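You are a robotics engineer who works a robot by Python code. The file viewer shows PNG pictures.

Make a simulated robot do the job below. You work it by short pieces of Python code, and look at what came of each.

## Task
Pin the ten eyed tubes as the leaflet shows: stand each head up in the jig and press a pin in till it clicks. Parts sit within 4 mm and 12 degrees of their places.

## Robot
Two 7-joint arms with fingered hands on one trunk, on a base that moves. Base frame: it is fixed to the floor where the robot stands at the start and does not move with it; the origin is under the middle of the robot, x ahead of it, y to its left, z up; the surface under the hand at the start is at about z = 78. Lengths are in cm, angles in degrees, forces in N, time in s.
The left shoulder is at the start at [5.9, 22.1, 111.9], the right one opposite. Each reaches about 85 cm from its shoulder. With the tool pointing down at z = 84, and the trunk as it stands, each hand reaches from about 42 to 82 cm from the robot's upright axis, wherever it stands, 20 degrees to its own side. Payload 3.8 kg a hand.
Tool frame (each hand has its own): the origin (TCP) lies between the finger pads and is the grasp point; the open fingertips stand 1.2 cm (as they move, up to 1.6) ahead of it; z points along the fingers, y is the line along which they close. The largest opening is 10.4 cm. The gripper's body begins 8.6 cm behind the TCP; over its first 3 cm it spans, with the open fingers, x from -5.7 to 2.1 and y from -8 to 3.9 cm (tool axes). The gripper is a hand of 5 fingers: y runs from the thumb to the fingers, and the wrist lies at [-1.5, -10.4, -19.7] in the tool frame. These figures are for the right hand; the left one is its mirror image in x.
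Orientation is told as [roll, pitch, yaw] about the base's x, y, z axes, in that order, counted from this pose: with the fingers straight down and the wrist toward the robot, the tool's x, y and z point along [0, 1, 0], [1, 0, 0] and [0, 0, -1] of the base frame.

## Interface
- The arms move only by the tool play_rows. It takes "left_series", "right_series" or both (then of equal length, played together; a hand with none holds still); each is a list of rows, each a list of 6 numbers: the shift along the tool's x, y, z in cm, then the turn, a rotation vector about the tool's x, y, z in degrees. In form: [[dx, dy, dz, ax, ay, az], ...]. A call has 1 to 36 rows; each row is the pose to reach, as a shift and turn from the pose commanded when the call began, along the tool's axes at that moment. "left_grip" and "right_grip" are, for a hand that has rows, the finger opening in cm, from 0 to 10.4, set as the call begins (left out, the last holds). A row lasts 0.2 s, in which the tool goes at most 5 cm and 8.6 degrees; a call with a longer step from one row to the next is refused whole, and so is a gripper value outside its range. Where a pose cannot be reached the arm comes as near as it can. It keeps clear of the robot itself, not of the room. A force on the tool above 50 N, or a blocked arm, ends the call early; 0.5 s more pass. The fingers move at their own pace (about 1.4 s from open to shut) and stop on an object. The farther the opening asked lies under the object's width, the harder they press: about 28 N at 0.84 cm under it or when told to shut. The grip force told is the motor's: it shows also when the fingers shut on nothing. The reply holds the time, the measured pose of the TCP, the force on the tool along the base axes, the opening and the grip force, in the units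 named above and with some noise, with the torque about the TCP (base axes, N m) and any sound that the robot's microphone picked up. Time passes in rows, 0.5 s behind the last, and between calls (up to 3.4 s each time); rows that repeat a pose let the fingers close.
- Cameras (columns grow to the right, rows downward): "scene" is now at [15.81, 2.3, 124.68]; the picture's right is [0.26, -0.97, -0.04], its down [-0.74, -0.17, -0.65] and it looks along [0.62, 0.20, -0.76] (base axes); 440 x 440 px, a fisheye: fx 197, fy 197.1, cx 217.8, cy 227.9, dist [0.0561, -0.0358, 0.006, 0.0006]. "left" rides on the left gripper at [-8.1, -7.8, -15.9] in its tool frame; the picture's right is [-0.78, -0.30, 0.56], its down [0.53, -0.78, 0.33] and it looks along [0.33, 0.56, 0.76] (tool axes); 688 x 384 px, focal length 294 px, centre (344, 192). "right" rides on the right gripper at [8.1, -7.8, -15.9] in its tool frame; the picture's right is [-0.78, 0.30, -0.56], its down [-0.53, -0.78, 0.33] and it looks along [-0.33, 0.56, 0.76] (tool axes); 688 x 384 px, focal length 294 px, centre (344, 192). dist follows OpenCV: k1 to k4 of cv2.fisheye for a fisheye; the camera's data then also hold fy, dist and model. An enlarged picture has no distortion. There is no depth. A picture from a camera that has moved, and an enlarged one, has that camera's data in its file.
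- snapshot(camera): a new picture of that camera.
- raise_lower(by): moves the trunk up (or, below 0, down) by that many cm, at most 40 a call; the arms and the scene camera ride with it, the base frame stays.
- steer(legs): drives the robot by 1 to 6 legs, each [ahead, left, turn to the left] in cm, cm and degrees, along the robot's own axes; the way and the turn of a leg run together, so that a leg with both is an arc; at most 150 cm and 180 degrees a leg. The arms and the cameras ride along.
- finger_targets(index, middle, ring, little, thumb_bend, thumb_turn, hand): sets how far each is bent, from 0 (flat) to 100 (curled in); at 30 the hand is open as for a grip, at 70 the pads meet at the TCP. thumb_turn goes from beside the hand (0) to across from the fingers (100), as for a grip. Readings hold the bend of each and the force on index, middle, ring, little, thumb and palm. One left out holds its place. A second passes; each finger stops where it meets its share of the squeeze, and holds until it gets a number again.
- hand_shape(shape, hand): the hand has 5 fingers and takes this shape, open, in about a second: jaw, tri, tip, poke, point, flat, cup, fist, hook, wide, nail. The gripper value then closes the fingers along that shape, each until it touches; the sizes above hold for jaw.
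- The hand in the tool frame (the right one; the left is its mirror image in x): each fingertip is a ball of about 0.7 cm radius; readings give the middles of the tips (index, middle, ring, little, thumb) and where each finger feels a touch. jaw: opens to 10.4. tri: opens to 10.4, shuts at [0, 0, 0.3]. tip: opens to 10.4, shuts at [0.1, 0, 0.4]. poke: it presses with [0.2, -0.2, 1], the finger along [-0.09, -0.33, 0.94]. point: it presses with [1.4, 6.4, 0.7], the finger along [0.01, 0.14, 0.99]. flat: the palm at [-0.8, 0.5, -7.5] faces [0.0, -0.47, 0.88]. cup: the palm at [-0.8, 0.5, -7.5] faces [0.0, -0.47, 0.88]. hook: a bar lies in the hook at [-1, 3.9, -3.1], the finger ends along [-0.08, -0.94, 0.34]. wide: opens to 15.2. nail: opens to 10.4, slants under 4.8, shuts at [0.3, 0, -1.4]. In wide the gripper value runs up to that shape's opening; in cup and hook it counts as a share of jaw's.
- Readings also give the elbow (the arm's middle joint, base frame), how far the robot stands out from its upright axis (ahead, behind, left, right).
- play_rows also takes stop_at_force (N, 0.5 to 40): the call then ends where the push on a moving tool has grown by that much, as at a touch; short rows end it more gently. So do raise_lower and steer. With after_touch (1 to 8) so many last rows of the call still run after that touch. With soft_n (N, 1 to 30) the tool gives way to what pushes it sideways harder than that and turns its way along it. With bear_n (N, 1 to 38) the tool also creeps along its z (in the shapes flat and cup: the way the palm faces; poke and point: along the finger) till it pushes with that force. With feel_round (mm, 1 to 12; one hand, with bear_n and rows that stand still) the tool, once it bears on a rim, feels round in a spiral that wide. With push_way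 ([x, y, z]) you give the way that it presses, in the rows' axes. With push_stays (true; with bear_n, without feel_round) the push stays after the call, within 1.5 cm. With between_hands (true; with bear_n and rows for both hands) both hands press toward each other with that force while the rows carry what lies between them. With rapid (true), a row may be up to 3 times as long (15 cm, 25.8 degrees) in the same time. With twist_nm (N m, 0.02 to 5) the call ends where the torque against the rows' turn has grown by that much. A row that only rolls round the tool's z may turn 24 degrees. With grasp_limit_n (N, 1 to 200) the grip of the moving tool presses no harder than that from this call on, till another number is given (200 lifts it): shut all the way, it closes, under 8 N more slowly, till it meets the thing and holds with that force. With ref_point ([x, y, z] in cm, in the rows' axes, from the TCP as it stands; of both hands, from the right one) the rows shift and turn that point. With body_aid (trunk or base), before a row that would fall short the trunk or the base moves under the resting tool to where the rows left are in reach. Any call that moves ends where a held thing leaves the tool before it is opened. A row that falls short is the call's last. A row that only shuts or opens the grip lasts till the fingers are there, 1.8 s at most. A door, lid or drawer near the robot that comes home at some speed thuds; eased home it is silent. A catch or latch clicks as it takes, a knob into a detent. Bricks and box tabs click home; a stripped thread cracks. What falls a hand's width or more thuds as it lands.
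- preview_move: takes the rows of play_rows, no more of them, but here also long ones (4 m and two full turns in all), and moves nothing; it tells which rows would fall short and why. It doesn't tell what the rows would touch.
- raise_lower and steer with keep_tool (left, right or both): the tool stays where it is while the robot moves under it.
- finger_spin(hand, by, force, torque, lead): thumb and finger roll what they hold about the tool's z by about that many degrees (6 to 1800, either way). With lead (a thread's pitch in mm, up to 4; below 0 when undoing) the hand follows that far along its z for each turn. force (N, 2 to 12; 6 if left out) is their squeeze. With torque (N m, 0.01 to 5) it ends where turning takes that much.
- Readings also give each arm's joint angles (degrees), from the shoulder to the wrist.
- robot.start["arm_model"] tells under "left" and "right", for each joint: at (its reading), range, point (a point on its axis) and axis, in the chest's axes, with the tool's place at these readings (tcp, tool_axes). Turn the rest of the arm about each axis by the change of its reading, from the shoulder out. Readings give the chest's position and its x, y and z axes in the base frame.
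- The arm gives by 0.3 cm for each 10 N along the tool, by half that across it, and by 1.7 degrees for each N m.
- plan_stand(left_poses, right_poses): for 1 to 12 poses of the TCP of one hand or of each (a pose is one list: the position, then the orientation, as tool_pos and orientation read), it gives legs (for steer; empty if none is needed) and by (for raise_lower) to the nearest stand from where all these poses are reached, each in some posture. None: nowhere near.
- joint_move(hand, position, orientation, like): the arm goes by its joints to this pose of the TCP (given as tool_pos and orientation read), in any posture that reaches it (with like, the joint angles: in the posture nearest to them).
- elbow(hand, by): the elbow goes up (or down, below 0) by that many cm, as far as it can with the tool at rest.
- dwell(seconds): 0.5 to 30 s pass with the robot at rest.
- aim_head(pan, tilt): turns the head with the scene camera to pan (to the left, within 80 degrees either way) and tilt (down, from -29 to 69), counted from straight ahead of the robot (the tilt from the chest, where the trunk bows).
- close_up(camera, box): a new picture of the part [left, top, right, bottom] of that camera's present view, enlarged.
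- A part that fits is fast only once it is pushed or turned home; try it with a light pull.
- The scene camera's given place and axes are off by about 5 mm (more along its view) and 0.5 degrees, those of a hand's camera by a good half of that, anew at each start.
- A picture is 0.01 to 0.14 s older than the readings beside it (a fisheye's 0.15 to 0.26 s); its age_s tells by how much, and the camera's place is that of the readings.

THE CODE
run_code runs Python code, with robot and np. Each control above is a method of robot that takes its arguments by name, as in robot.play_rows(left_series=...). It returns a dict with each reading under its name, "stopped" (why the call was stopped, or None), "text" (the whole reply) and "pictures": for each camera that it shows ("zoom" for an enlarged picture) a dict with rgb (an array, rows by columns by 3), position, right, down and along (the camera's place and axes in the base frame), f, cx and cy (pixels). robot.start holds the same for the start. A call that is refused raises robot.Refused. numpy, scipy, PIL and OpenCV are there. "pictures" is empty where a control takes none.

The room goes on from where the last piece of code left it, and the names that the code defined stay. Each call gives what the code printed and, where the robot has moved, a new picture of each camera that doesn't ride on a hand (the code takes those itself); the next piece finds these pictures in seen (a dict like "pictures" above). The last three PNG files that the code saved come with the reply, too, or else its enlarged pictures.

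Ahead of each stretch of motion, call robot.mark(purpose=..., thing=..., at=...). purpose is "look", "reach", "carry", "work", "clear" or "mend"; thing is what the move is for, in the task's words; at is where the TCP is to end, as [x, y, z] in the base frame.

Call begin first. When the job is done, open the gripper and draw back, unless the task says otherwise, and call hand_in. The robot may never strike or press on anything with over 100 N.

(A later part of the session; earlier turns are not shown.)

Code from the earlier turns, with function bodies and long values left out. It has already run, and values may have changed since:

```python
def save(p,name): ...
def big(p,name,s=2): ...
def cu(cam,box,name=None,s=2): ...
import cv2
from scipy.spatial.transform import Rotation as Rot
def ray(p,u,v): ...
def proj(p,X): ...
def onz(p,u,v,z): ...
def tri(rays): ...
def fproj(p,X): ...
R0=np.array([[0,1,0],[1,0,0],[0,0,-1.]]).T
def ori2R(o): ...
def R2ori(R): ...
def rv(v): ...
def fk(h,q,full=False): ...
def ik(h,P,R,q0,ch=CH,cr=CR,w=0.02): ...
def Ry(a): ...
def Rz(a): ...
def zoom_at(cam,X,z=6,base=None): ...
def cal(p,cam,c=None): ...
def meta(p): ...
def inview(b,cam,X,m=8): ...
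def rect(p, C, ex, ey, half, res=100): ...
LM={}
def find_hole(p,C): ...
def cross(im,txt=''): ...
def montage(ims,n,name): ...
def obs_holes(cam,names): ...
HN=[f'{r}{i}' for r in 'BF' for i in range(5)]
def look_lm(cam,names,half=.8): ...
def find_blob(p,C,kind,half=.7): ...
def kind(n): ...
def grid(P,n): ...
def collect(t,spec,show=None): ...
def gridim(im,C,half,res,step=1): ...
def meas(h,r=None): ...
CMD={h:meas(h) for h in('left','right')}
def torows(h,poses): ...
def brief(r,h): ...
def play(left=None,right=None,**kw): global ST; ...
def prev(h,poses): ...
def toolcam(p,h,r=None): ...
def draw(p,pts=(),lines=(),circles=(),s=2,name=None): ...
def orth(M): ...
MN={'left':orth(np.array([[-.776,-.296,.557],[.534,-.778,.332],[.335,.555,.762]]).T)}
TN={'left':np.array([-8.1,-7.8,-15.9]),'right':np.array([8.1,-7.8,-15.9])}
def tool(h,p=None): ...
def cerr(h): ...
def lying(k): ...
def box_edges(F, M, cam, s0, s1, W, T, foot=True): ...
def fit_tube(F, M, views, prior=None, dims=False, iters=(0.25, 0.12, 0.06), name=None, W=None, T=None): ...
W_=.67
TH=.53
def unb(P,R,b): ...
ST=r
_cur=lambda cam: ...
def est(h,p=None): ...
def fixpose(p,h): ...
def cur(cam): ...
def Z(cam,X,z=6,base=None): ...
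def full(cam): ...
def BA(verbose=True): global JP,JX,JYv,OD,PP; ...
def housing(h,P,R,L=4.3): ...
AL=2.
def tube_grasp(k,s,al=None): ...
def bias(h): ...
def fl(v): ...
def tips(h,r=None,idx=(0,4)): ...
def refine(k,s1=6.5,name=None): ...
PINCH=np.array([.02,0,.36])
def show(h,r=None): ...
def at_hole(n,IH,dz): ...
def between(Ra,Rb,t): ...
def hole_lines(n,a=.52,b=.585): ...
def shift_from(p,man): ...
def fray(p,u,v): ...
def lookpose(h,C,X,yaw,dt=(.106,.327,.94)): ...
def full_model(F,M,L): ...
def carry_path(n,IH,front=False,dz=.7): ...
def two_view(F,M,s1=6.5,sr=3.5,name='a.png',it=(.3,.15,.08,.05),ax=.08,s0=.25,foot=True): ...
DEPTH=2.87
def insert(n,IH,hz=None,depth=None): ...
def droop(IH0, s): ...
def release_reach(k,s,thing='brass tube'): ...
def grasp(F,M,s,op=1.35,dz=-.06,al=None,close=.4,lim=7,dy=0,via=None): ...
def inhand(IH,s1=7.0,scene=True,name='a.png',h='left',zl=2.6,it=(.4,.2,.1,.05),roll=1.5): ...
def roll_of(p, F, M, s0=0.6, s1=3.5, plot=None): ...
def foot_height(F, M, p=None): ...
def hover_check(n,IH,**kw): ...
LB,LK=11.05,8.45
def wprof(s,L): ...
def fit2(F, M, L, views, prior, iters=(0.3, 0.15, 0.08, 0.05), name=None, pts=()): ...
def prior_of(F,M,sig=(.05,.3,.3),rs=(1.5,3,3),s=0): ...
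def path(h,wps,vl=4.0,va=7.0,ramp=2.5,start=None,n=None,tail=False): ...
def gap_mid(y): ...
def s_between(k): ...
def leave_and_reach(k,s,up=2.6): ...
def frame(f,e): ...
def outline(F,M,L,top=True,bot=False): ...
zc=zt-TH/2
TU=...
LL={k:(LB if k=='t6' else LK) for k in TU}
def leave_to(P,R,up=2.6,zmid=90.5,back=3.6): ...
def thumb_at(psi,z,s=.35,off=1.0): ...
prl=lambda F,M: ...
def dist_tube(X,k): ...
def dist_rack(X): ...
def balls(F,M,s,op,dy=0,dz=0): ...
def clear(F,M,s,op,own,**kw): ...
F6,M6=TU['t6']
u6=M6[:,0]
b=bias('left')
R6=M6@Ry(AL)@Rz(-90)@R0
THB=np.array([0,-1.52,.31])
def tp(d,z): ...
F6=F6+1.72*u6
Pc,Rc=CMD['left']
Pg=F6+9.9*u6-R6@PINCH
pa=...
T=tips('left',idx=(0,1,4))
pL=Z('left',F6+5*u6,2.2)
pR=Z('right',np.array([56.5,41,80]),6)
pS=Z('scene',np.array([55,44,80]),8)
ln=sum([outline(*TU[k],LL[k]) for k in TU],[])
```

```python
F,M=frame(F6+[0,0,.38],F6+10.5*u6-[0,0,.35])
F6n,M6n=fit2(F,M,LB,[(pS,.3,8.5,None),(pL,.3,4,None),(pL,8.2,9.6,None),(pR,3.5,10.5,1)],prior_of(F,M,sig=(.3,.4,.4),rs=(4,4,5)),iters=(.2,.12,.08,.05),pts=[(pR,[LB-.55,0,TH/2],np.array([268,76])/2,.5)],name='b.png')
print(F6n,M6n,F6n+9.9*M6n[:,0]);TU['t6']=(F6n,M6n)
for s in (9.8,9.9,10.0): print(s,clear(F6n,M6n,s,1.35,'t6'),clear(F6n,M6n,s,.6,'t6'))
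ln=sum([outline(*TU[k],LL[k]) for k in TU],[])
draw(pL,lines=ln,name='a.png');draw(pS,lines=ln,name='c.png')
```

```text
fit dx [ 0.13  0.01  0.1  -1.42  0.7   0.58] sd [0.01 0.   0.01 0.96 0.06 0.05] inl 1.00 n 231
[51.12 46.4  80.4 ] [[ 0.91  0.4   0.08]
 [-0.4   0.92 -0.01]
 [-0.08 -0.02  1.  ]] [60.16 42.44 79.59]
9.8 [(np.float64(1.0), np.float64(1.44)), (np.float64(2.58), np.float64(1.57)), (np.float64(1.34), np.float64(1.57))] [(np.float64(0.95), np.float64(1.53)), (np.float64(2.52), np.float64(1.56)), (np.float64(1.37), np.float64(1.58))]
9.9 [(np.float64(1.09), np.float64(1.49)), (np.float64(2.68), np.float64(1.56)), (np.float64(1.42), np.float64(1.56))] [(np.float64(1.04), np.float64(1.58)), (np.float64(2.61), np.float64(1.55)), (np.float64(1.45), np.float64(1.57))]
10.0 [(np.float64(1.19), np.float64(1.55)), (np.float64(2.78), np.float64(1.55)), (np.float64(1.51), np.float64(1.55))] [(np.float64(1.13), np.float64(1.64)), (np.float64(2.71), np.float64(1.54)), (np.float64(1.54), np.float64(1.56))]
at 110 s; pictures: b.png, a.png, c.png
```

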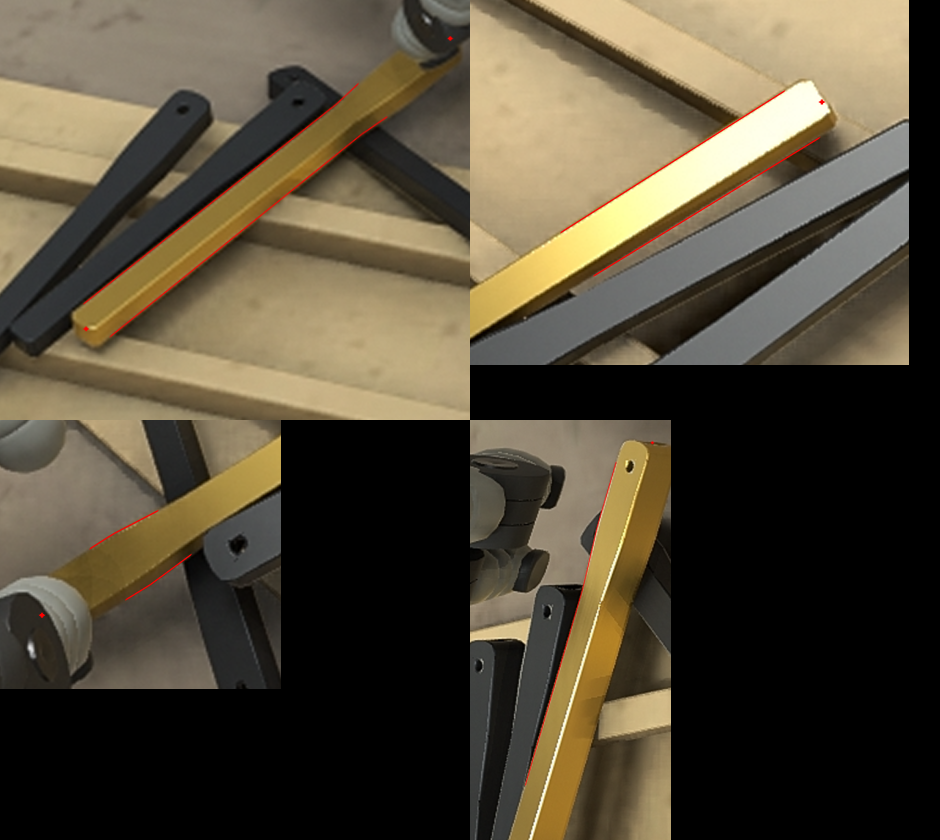

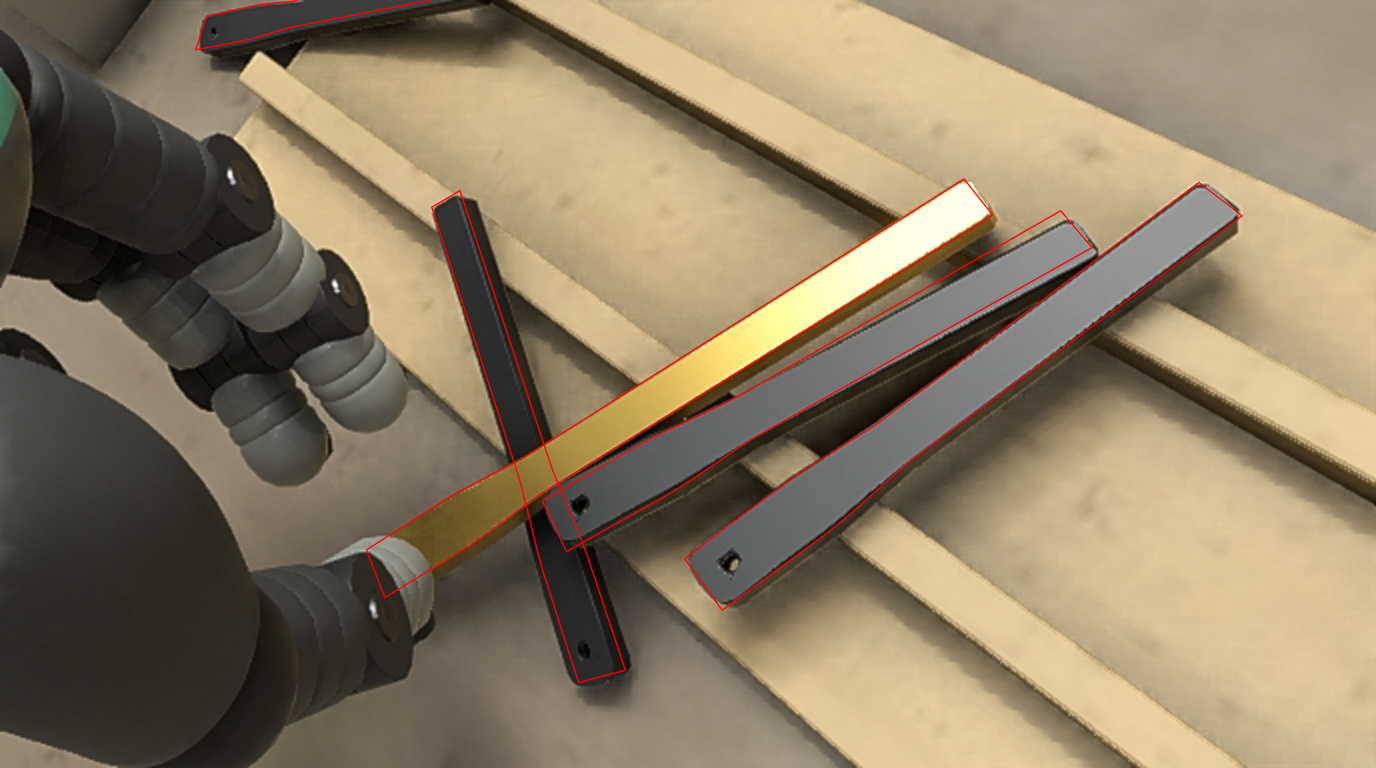

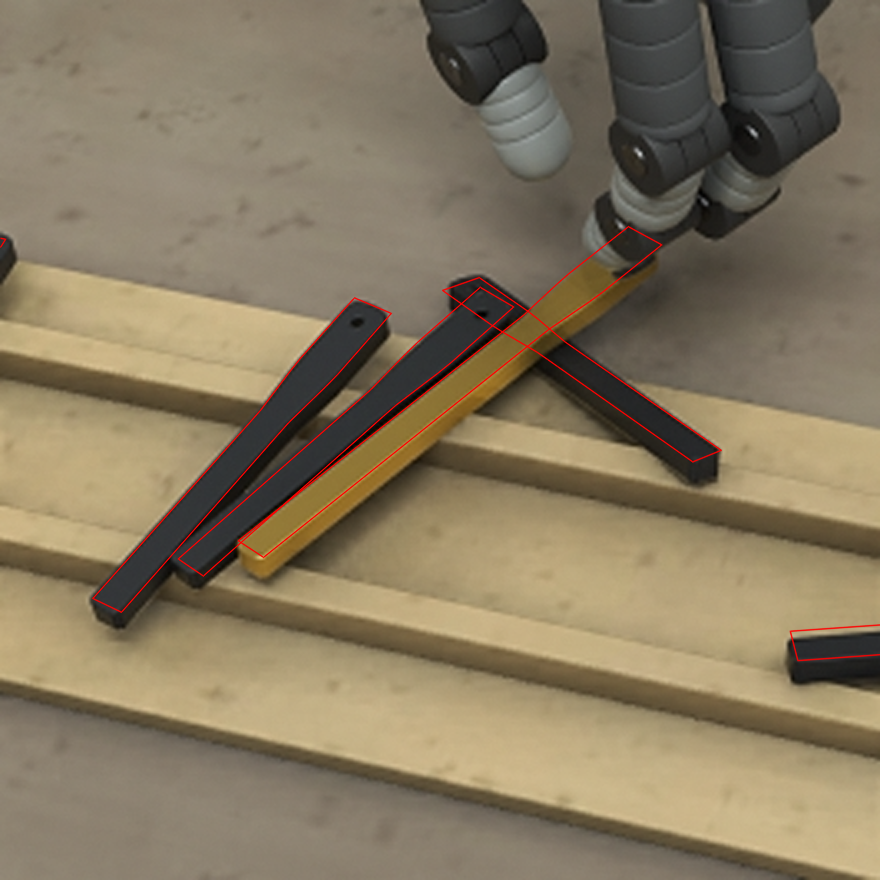

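```python
IH0=grasp(F6n,M6n,9.88,op=1.3,dz=-.03,close=.4,via=.9)
if IH0 is not None and ST['left_finger forces'][4]>3 and min(ST['left_finger forces'][:2])>1:
    IH=droop(IH0,9.88);n='B0'
    pa,P,R=carry_path(n,IH)
    ft=np.array([p+r_@IH[0] for p,r_ in pa]);print(ft.round(1).tolist())
```

```text
t=111.3 left pos [60.13 42.42 80.66] err [-0.06 -0.06 -0.1 ] rot [-0.03 -0.14 -0.05] F [0.2, -0.2, 0.1] M [0.01, 0.03, -0.05] w 1.21 g 0.0 stopped None
   > left joints allow a turn about the tool's z of: [30.0, -260.0]
t=112.1 left pos [60.19 42.42 80.05] err [-0.03 -0.08  0.06] rot [-0.2  -0.11 -0.07] F [0.2, -0.2, 0.4] M [0.01, 0.01, 0.01] w 1.3 g 0.1 stopped None
   > left joints allow a turn about the tool's z of: [30.0, -260.0]
  tips [[-0.85, 1.26, 0.43], [0.87, 1.3, 0.34], [0.0, -1.47, 0.31]] forces [0.0, 0.0, 0.1, 0.1, 0.1, 0.0] touch None
t=113.3 left pos [60.18 42.45 80.05] err [-0.04 -0.05  0.06] rot [-0.2  -0.11 -0.07] F [1.2, -0.7, 0.4] M [0.02, 0.01, 0.0] w 0.71 g 6.9 stopped None
   > left_mean force: [0.04, -0.39, 0.03]
   > right_mean force: [0.09, 0.06, -0.02]
   > left joints allow a turn about the tool's z of: [30.0, -260.0]
  tips [[-0.86, 1.04, 0.39], [0.87, 0.95, 0.44], [0.04, -0.88, 0.35]] forces [2.3, 3.2, 0.1, 0.0, 5.5, 0.1] touch [[-0.82, 0.54, 0.38], [0.82, 0.4, 0.38], None, None, [-0.02, -0.36, 0.27]]
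  IH0 [-9.88  0.03  0.79] [ 1.   -0.   -0.03]
17 every row is in reach min foot z over jig 84.65 over rack 84.48
[[51.2, 46.4, 80.9], [51.1, 46.4, 82.9], [50.8, 45.0, 84.6], [50.4, 43.2, 85.3], [50.1, 41.3, 85.4], [50.1, 39.5, 85.5], [50.2, 37.6, 85.4], [50.4, 35.8, 85.2], [50.8, 34.1, 84.9], [51.3, 32.5, 84.7], [51.9, 31.0, 84.5], [52.6, 29.6, 84.5], [53.3, 28.0, 84.5], [54.2, 26.2, 84.6], [55.0, 24.2, 84.8], [55.4, 22.9, 83.4], [55.4, 22.9, 82.8]]
at 113 s; pictures: scene
```

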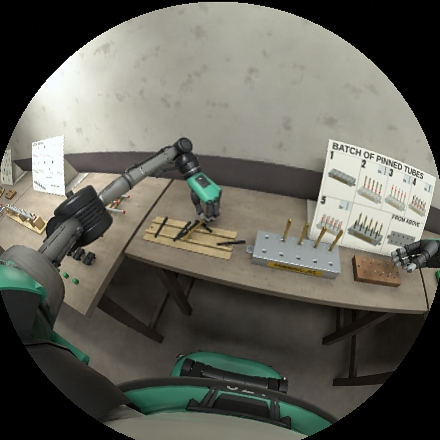

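```python
def addtail(pa):
    (p0,r0),(p1,r1)=pa[-2],pa[-1]
    return pa[:-1]+[(p0+.8*(p1-p0),between(r0,r1,.8)),(p1,r1)]
robot.mark(purpose='carry',thing='brass tube',at=fl(P))
r=play(left=addtail(pa));show('left')
P,R=est('left');F=P+R@IH[0];M=R@IH[1];u=M[:,0]
views=[(Z('left',F+3.5*u,2.8),.3,7,None),(Z('right',F+5*u,5),.3,7.5,1),(Z('scene',F+3*u,10),.3,5,None)]
Fh,Mh=fit2(F,M,LB,views,prior_of(F,M,s=9.88,sig=(.05,.12,.12)),name='a.png')
print('foot-hole',Fh-LM[n],'axis',Mh[:,0].round(3).tolist(),'yaw',np.degrees(np.arctan2(-Mh[0,1],Mh[1,1])).round(1))
ln=sum([hole_lines(m) for m in HN],[])
V=[Fh+Mh@[0,a*W_/2,b*TH/2] for a,b in((1,1),(1,-1),(-1,-1),(-1,1))];ln+=[(V[i],V[(i+1)%4]) for i in range(4)]
montage([draw(Z('left',LM[n],6),lines=ln,s=1),draw(Z('right',LM[n],6),lines=ln,s=1),draw(Z('scene',LM[n],12),lines=ln,s=1)],2,'c.png')
```

```text
t=117.3 left pos [54.56 22.86 92.67] err [-0.33 -0.06  0.05] rot [-0.03 -0.36  0.04] F [-0.1, -0.8, 0.4] M [-0.03, -0.01, -0.01] w 0.73 g 6.9 stopped None
   > left joints allow a turn about the tool's z of: [180.0, -40.0]
  tips [[-0.81, 0.97, 0.31], [0.93, 0.87, 0.29], [0.04, -0.88, 0.35]] forces [1.9, 3.3, 0.0, 0.1, 5.3, 0.1] touch [[-0.79, 0.46, 0.27], [0.89, 0.39, 0.31], None, None, [0.06, -0.54, 0.29]]
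fit dx [ 0.01 -0.42  0.06  0.74  0.82  2.39] sd [0.05 0.01 0.01 1.24 0.09 0.09] inl 1.00 n 145
foot-hole [-0.26 -0.44  0.74] axis [0.01, 0.04, 0.999] yaw -0.5
at 117 s; pictures: scene, a.png, c.png
```

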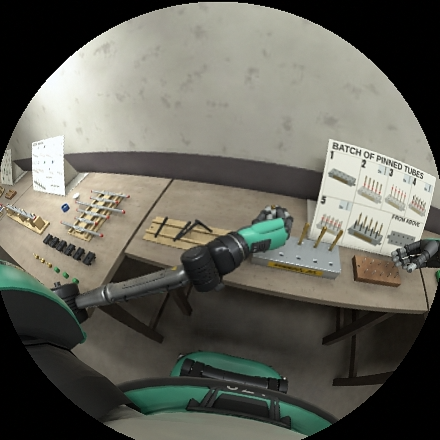

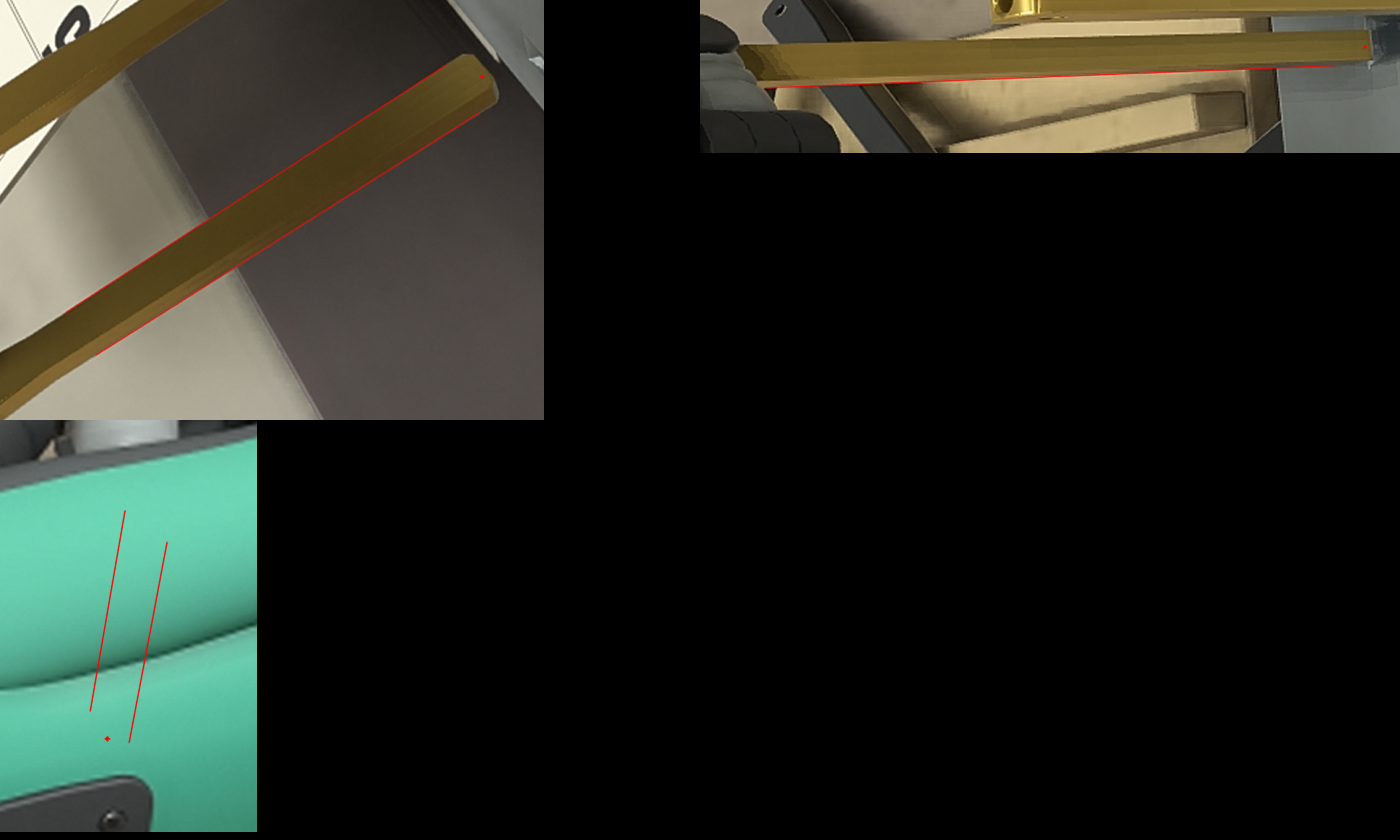

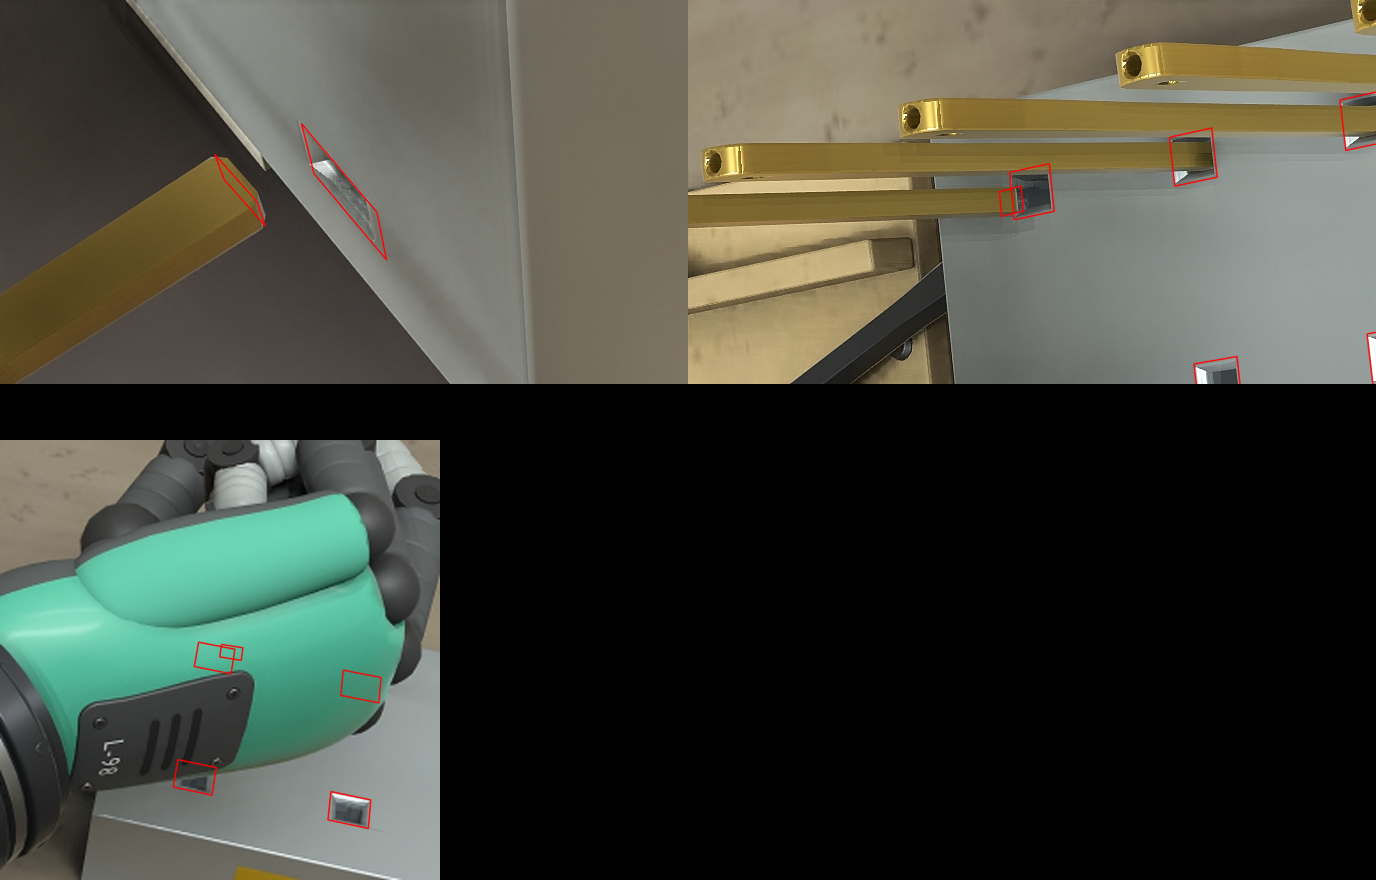

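```python
P,R=est('left');IH=(R.T@(Fh-P),R.T@Mh)
robot.mark(purpose='carry',thing='brass tube',at=fl(at_hole('B0',IH,-DEPTH)[0]))
dep=insert('B0',IH,hz=.70)
p=Z('right',LM['B1']+[0,0,5],4);draw(p,pts=[LM[n]+[0,0,8.18] for n in ('B0','B1','B2','B3','B4')],name='a.png')
```

```text
correction [0.17 0.06 0.  ] [ 2.29 -0.57 -0.79]
t=119.9 left pos [54.9  22.96 89.08] err [-0.16 -0.02  0.02] rot [-0.12  0.04  0.12] F [-0.5, 0.5, -0.2] M [0.01, 0.01, 0.0] w 0.73 g 6.4 stopped None
   > left joints allow a turn about the tool's z of: [180.0, -40.0]
  tips [[-1.02, 1.02, 0.22], [0.93, 0.87, 0.29], [-0.06, -1.01, 0.34]] forces [2.4, 2.9, 0.1, 0.0, 5.4, 0.0] touch [[-0.94, 0.52, 0.34], [0.86, 0.46, 0.33], None, None, [0.05, -0.45, 0.38]]
  depth 2.9
at 120 s; pictures: scene, a.png
```

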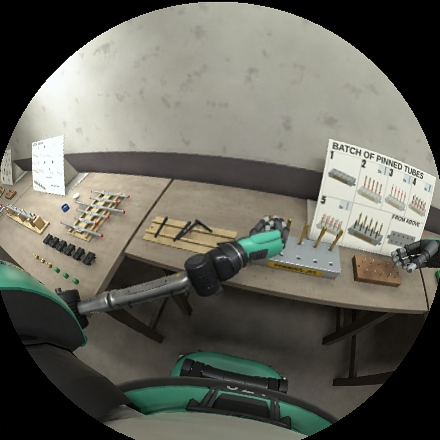

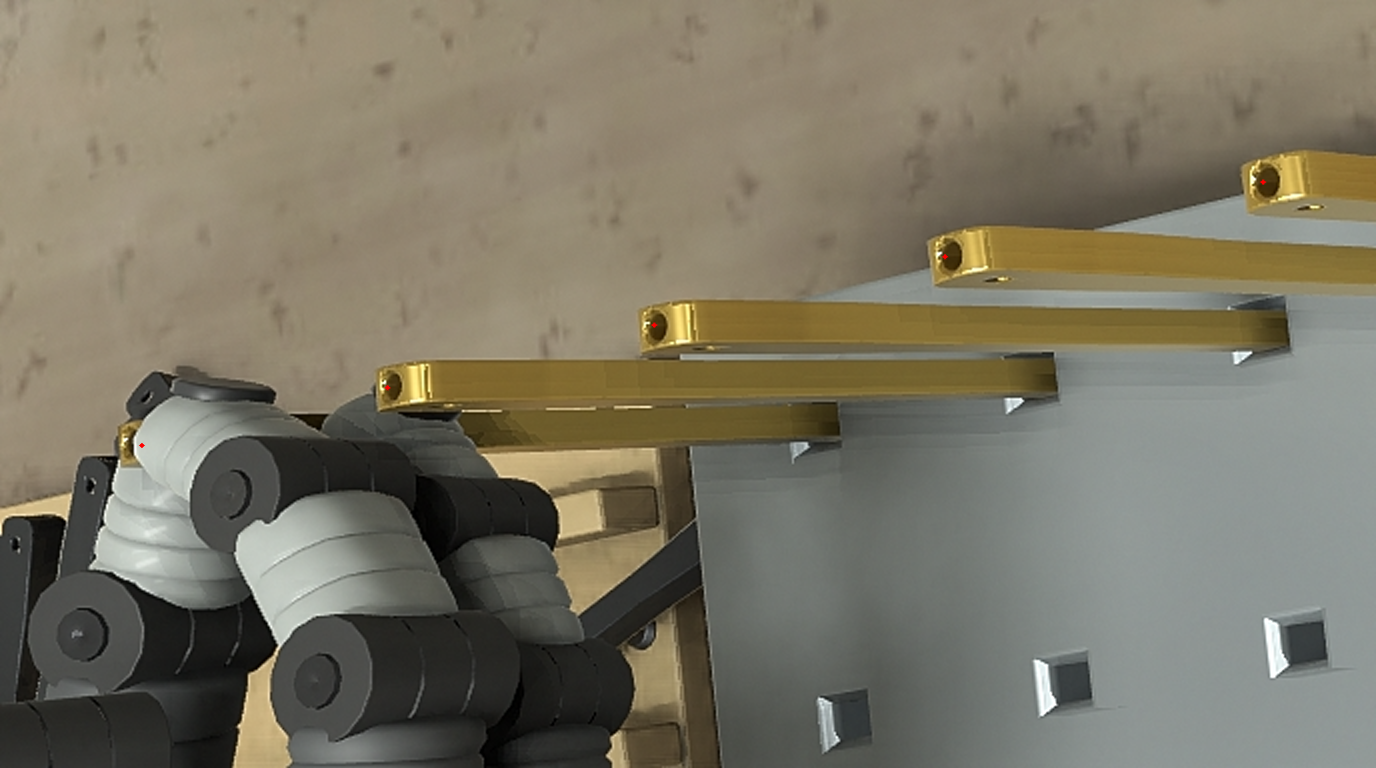

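```python
TOP={n:LM[n]+[0,0,8.18 if n[0]=='B' else 5.58] for n in HN}
poly=np.array([(0,490),(190,500),(300,375),(400,305),(470,275),(520,265),(555,285),(660,335),(730,430),(690,485),(740,520),(720,575),(620,615),(490,570),(370,768),(0,768)],np.float32)/2
def vis_margin(P,R,pts):
    C=P+R@TN['left'];Mc=R@MN['left'];c=(np.array(pts)-C)@Mc
    if (c[:,2]<3).any(): return -999
    uv=c[:,:2]/c[:,2:]*294+[344,192]
    m=np.minimum(np.minimum(uv[:,0],688-uv[:,0]),np.minimum(uv[:,1],384-uv[:,1])).min()
    return min(m,min(-cv2.pointPolygonTest(poly,(float(a),float(b)),True) for a,b in uv))
def body(h,P,R):
    s=-1 if h=='left' else 1
    L=np.array([[0,0,0],[0,3,-4],[-4*s,3,-6],[0,-4,-6],[-2*s,-2,-11],[-1.5*s,-10.4,-19.7],[8.1*s,-7.8,-17],[-2*s,-6,-15],[3*s,-9,-19]])
    return P+L@R.T
RP=Rz(-40)@R0
RB=np.concatenate([body('right',TOP[n]+[0,0,z],RP) for n in ('B0','F0','B2') for z in (1,4)])
pts=[TOP[n]+[0,0,z] for n in HN for z in (0,2)]
rng=np.random.default_rng(0);Rnow=CMD['left'][1];Rrack=Rz(-90)@R0;best=[]
for i in range(40000):
    R=rv(rng.normal(size=3)*25)@between(Rnow,Rrack,rng.random());C=np.array([rng.uniform(38,50),rng.uniform(36,54),rng.uniform(93,102)])
    P=C-R@TN['left'];B=body('left',P,R)
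    if B[:,2].min()<85: continue
    d=np.linalg.norm(B[:,None]-RB[None],axis=2).min()
    if d<13.5: continue
    m=vis_margin(P,R,pts)
    if m<22: continue
    a=np.degrees((Rot.from_matrix(R@Rnow.T)).magnitude()+(Rot.from_matrix(R@Rrack.T)).magnitude())
    best.append((a*.15+np.linalg.norm(C-TOP['B2'])+.5*(C[2]-93),a,d,m,C,P,R))
best.sort(key=lambda t:t[0])
for t in best[:6]:
    q,e,mar,el=ik('left',t[5],t[6],ST['left_joint angles']);print(np.round(t[:4],1),t[4],t[5],R2ori(t[6]),round(e,2),round(mar),el)
montage([draw(Z('right',LM[n]-[0,0,.7],12),s=1,pts=[LM[n]]) for n in ('pb0','pf0')]+[draw(Z('scene',LM['pb1']-[0,0,.7],10),s=1,pts=[LM[k] for k in LM if k[0]=='p'])],2,'a.png')
print({k:LM[k] for k in LM if k[0]=='p'})
```

```text
[ 54.3 101.8  14.2  22. ] [49.29 51.83 93.59] [60.79 37.76 86.59] [  26.87  -21.12 -103.19] 1.88 0 [ 29.67  39.02 114.85]
[ 56.3 147.   13.6  32.1] [48.4  46.67 93.75] [64.35 35.52 93.07] [ 16.28 -56.42 -73.9 ] 0.0 30 [ 25.2   42.16 102.73]
[56.4 99.  14.1 32.7] [48.1  53.11 95.27] [58.85 39.02 87.19] [  28.42  -13.2  -108.67] 0.0 16 [ 25.46  42.36 103.79]
[ 57.5 154.5  13.5  45.4] [48.3  44.84 96.66] [62.32 34.15 88.41] [-14.08 -40.2  -50.39] 0.0 40 [ 23.85  43.71 103.56]
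[ 57.7 109.9  13.7  37.2] [45.91 53.58 93.21] [57.23 38.57 88.13] [  28.56  -28.83 -104.48] 0.0 18 [ 25.07  43.43 105.84]
[57.7 95.9 13.8 24.4] [48.8  52.67 98.74] [59.55 39.78 88.88] [  22.08  -11.7  -103.58] 0.0 16 [ 26.78  41.75 105.83]
{'pb0': array([54.09, -7.33, 81.78]), 'pf0': array([50.48, -7.25, 81.78]), 'pb1': array([ 54.02, -10.33,  81.78]), 'pf1': array([ 50.42, -10.25,  81.78]), 'pb2': array([ 53.95, -13.33,  81.78]), 'pf2': array([ 50.35, -13.25,  81.78]), 'pb3': array([ 53.88, -16.34,  81.78]), 'pf3': array([ 50.28, -16.25,  81.78]), 'pb4': array([ 53.81, -19.34,  81.78]), 'pf4': array([ 50.21, -19.25,  81.78])}
at 120 s; pictures: a.png
```

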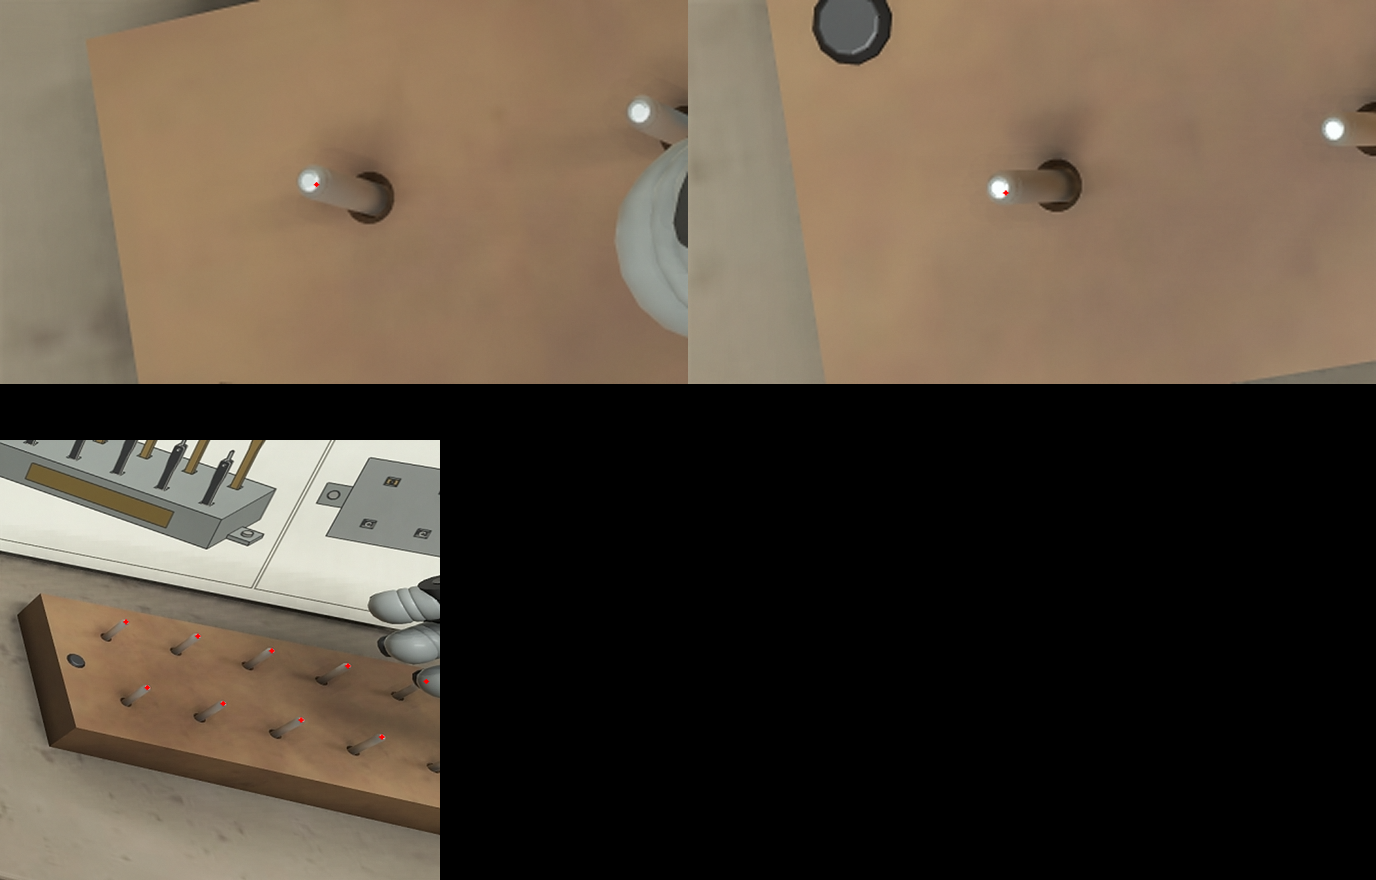

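```python
PO,RO=np.array([58.85,39.02,87.19]),ori2R([28.42,-13.2,-108.67])
RP=Rz(-40)@R0;PIN=np.array([.1,0,.38])
Pc,Rc=CMD['left']
wl=[(Pc+[-3.2,.4,.6],Rc),(np.array([52.5,30,90.5]),between(Rc,RO,.35)),(PO,RO)]
Pg=LM['pb0']-[0,0,.35]-RP@PIN
Pr,Rr=CMD['right'];wr=[((Pr+Pg)/2+[0,0,3.5],between(Rr,RP,.7)),(Pg+[0,0,2.2],RP)]
n1=max(len(path('left',wl,vl=4,va=7.5)),len(path('right',wr,vl=4,va=7.5)))
pl_=addtail(path('left',wl,n=n1));pr_=addtail(path('right',wr,n=n1))
print(n1,len(pl_),len(pr_),robot.preview_move(left_series=torows('left',pl_),right_series=torows('right',pr_))['text'])
for p,r_ in pl_: print(p.round(1),end=' ')
```

```text
12 13 13 every row is in reach
left fingertips at the last pose, as now bent (base frame): [[57.7, 38.2, 86.7], [59.3, 38.0, 87.5], [58.4, 41.2, 93.9], [59.3, 41.4, 94.8], [59.0, 39.9, 86.6]]
right fingertips at the last pose, as now bent (base frame): [[58.8, -10.7, 83.8], [57.8, -12.0, 83.7], [56.7, -13.3, 84.1], [55.6, -14.4, 86.0], [49.4, -3.6, 83.9]]
[54.  23.  89.2] [51.9 24.  89.9] [52.1 26.1 90.2] [52.2 28.1 90.4] [52.5 29.9 90.5] [53.  31.7 90.4] [53.7 33.3 90.1] [54.8 34.9 89.6] [56.  36.3 88.9] [57.4 37.7 88.1] [58.5 38.7 87.4] [58.8 39.  87.2] [58.8 39.  87.2]
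at 120 s; pictures: scene
```

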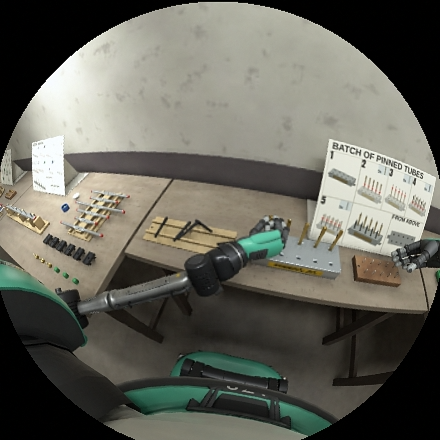

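```python
robot.mark(purpose='clear',thing='brass tube',at=fl(PO))
play(left=[CMD['left']],left_grip=1.7)
robot.mark(purpose='reach',thing='pin',at=fl(Pg))
ST=robot.hand_shape(shape='tip',hand='right');print(ST['right_fingertips'])
r=play(left=pl_,right=pr_,right_grip=1.1);show('right')
T=tips('right');print(T,ST['right_joint angles'])
pR=Z('right',LM['pb0']+[0,0,1],4);draw(pR,circles=[(t,.7) for t in T],pts=[LM[k] for k in LM if k[0]=='p'],name='a.png')
pS=Z('scene',LM['pb0']+[0,0,1],10);draw(pS,circles=[(t,.7) for t in T],pts=[LM[k] for k in LM if k[0]=='p'],name='b.png')
draw(Z('left',TOP['B2']-[1,0,1],5),pts=[TOP[n] for n in HN],name='c.png')
```

```text
t=121.5 left pos [54.9  22.95 89.1 ] err [-0.16 -0.03  0.04] rot [-0.22  0.04  0.12] F [-0.6, 0.3, -1.1] M [-0.04, 0.02, 0.01] w 1.8 g 0.0 stopped None
   > left_mean force: [-0.01, -0.19, -0.11]
   > right_mean force: [-0.1, 0.07, 0.1]
   > left joints allow a turn about the tool's z of: [180.0, -40.0]
[[-0.05, 5.79, 0.24], [-0.87, -0.43, -4.37], [-2.49, -0.68, -5.28], [-3.61, -0.89, -5.64], [0.1, -5.91, 0.19]]
t=125.7 left pos [58.58 38.98 87.12] err [-0.27 -0.04 -0.07] rot [ 0.01  0.02 -0.03] F [0.3, 1.4, -0.2] M [-0.01, 0.0, -0.02] w 1.88 g 0.1 stopped None
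   > left joints allow a turn about the tool's z of: [120.0, -50.0]
   > right joints allow a turn about the tool's z of: [280.0, -60.0]
t=125.7 right pos [53.97 -7.4  84.12] err [-0.05  0.01  0.11] rot [-0.08  0.06  0.  ] F [-1.4, -0.5, 0.3] M [0.02, -0.02, 0.02] w 1.18 g 0.0 stopped None
   > left joints allow a turn about the tool's z of: [120.0, -50.0]
   > right joints allow a turn about the tool's z of: [280.0, -60.0]
  tips [[0.1, 1.19, 0.4], [-0.88, -0.34, -4.79], [0.03, -1.29, 0.23]] forces [0.0, 0.0, 0.1, 0.0, 0.0, 0.0] touch None
[[54.94 -8.1  83.68]
 [52.99 -6.56 83.85]] [61.9, 69.6, -63.6, 122.4, -142.6, 89.0, -89.1]
at 126 s; pictures: scene, a.png, b.png, c.png
```

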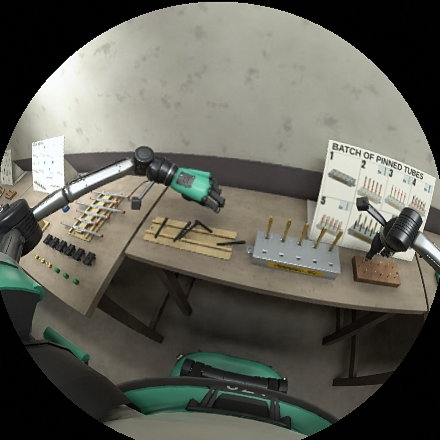

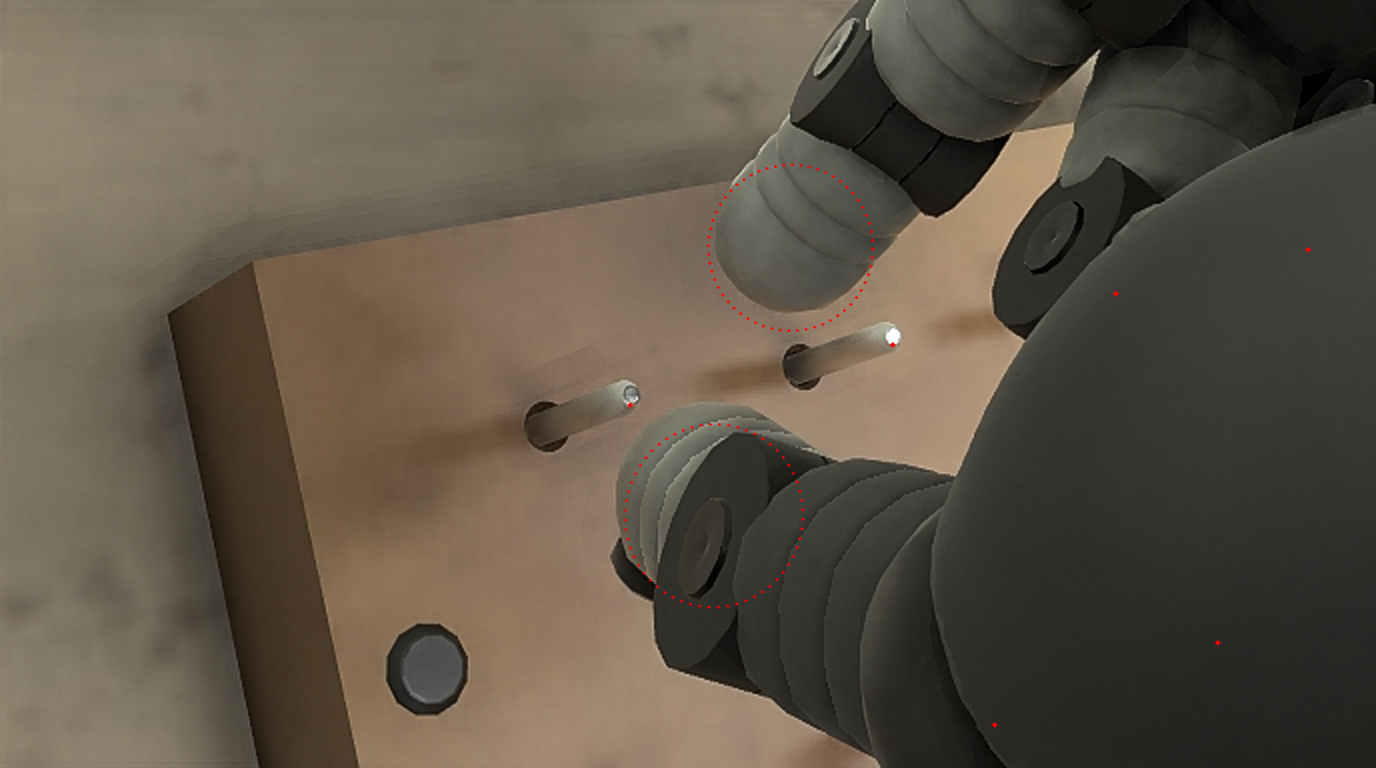

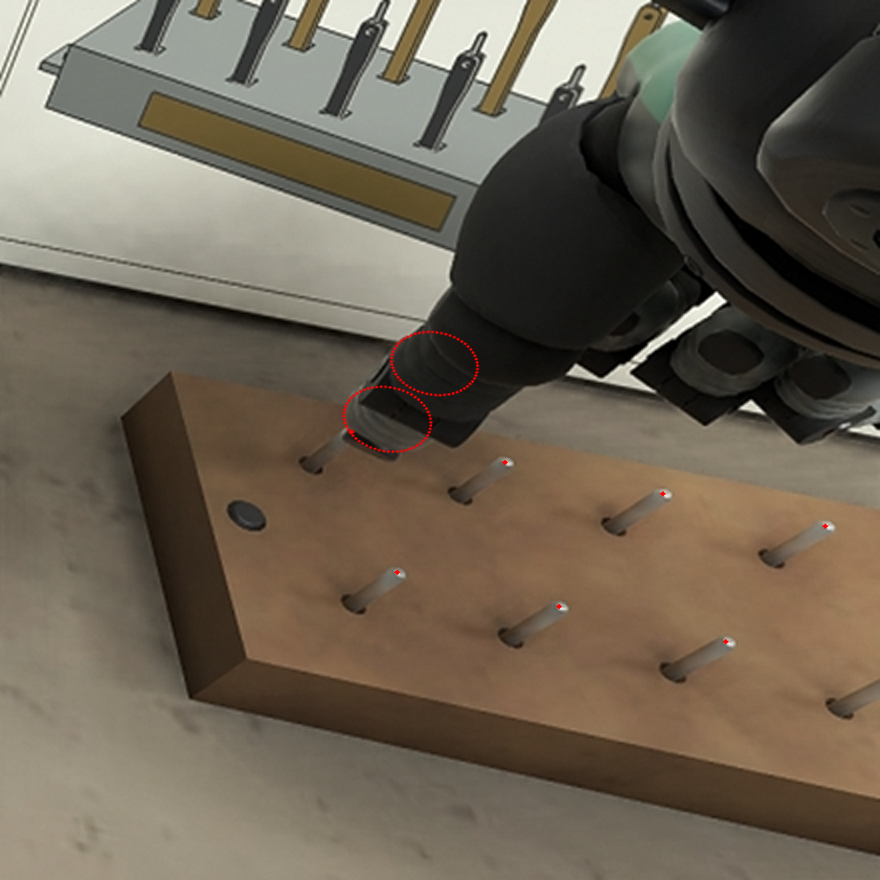

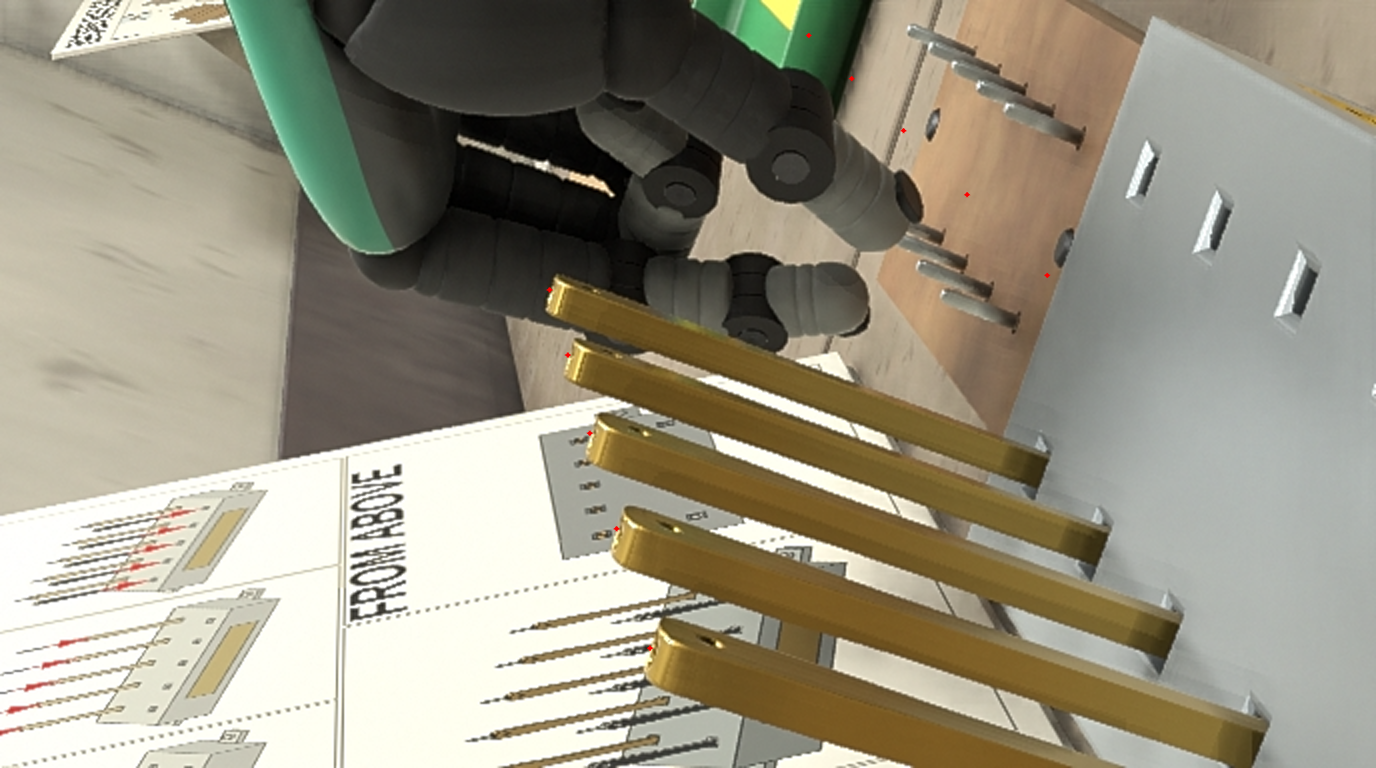

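```python
def crop(p,X,half,s=4,**kw):
    im=draw(p,s=s,**kw);u=proj(p,np.array(X))*s;sc=p['f']/((np.array(X)-p['position'])@p['along'])*s
    r_=int(half*sc);x0,y0=int(u[0])-r_,int(u[1])-r_
    im=np.pad(im,((r_*2,r_*2),(r_*2,r_*2),(0,0)))[y0+2*r_:y0+4*r_,x0+2*r_:x0+4*r_]
    return cv2.resize(im,(640,640),interpolation=cv2.INTER_AREA if r_>320 else cv2.INTER_CUBIC)
T=tips('right');X=LM['pb0']+[0,0,1]
pts=[LM[k] for k in LM if k[0]=='p']
montage([crop(Z(c,X,z),X,2.6,circles=[(t,.7) for t in T],pts=pts) for c,z in(('left',6),('scene',12))],2,'a.png')
print(est('right'),CMD['right'][0])
```

```text
(array([53.96, -7.41, 84.08]), array([[ 0.64,  0.77, -0.  ],
       [ 0.77, -0.64, -0.  ],
       [-0.  ,  0.  , -1.  ]])) [54.02 -7.41 84.01]
at 126 s; pictures: a.png
```

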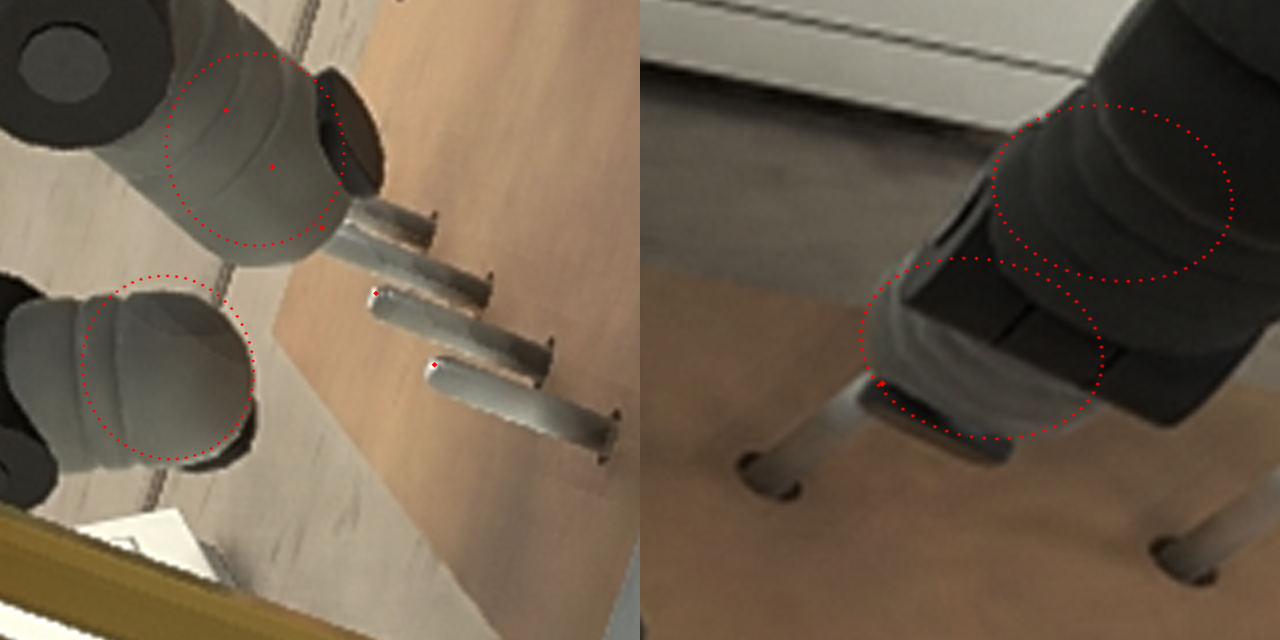

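```python
PIN=np.array([.06,.04,.33])
Pg=LM['pb0']-[0,0,.32]-RP@PIN
Pc,Rc=unb(Pg,RP,bias('right'));print(Pc)
robot.mark(purpose='reach',thing='pin',at=fl(Pg))
r=play(right=addtail(path('right',[(Pc+[0,0,1.0],Rc),(Pc,Rc)],vl=1.3)),stop_at_force=4);show('right')
T=tips('right')+RP[:,1]*.09;X=LM['pb0'];print(T,T.mean(0)-X)
montage([crop(Z(c,X,z),X,2.0,circles=[(t,.7) for t in T],pts=pts) for c,z in(('left',6),('scene',12),('right',5))],2,'a.png')
```

```text
[54.08 -7.35 81.71]
t=127.2 right pos [53.99 -7.39 81.83] err [-0.09 -0.04  0.12] rot [-0.12  0.1  -0.01] F [0.1, -0.8, 0.3] M [0.01, -0.05, 0.02] w 1.18 g 0.1 stopped None
   > right joints allow a turn about the tool's z of: [280.0, -60.0]
  tips [[0.1, 1.19, 0.4], [-0.88, -0.34, -4.79], [0.03, -1.29, 0.23]] forces [0.0, 0.1, 0.1, 0.0, 0.0, 0.1] touch None
[[55.08 -8.12 81.42]
 [53.13 -6.58 81.59]] [ 0.02 -0.02 -0.27]
at 127 s; pictures: scene, a.png
```

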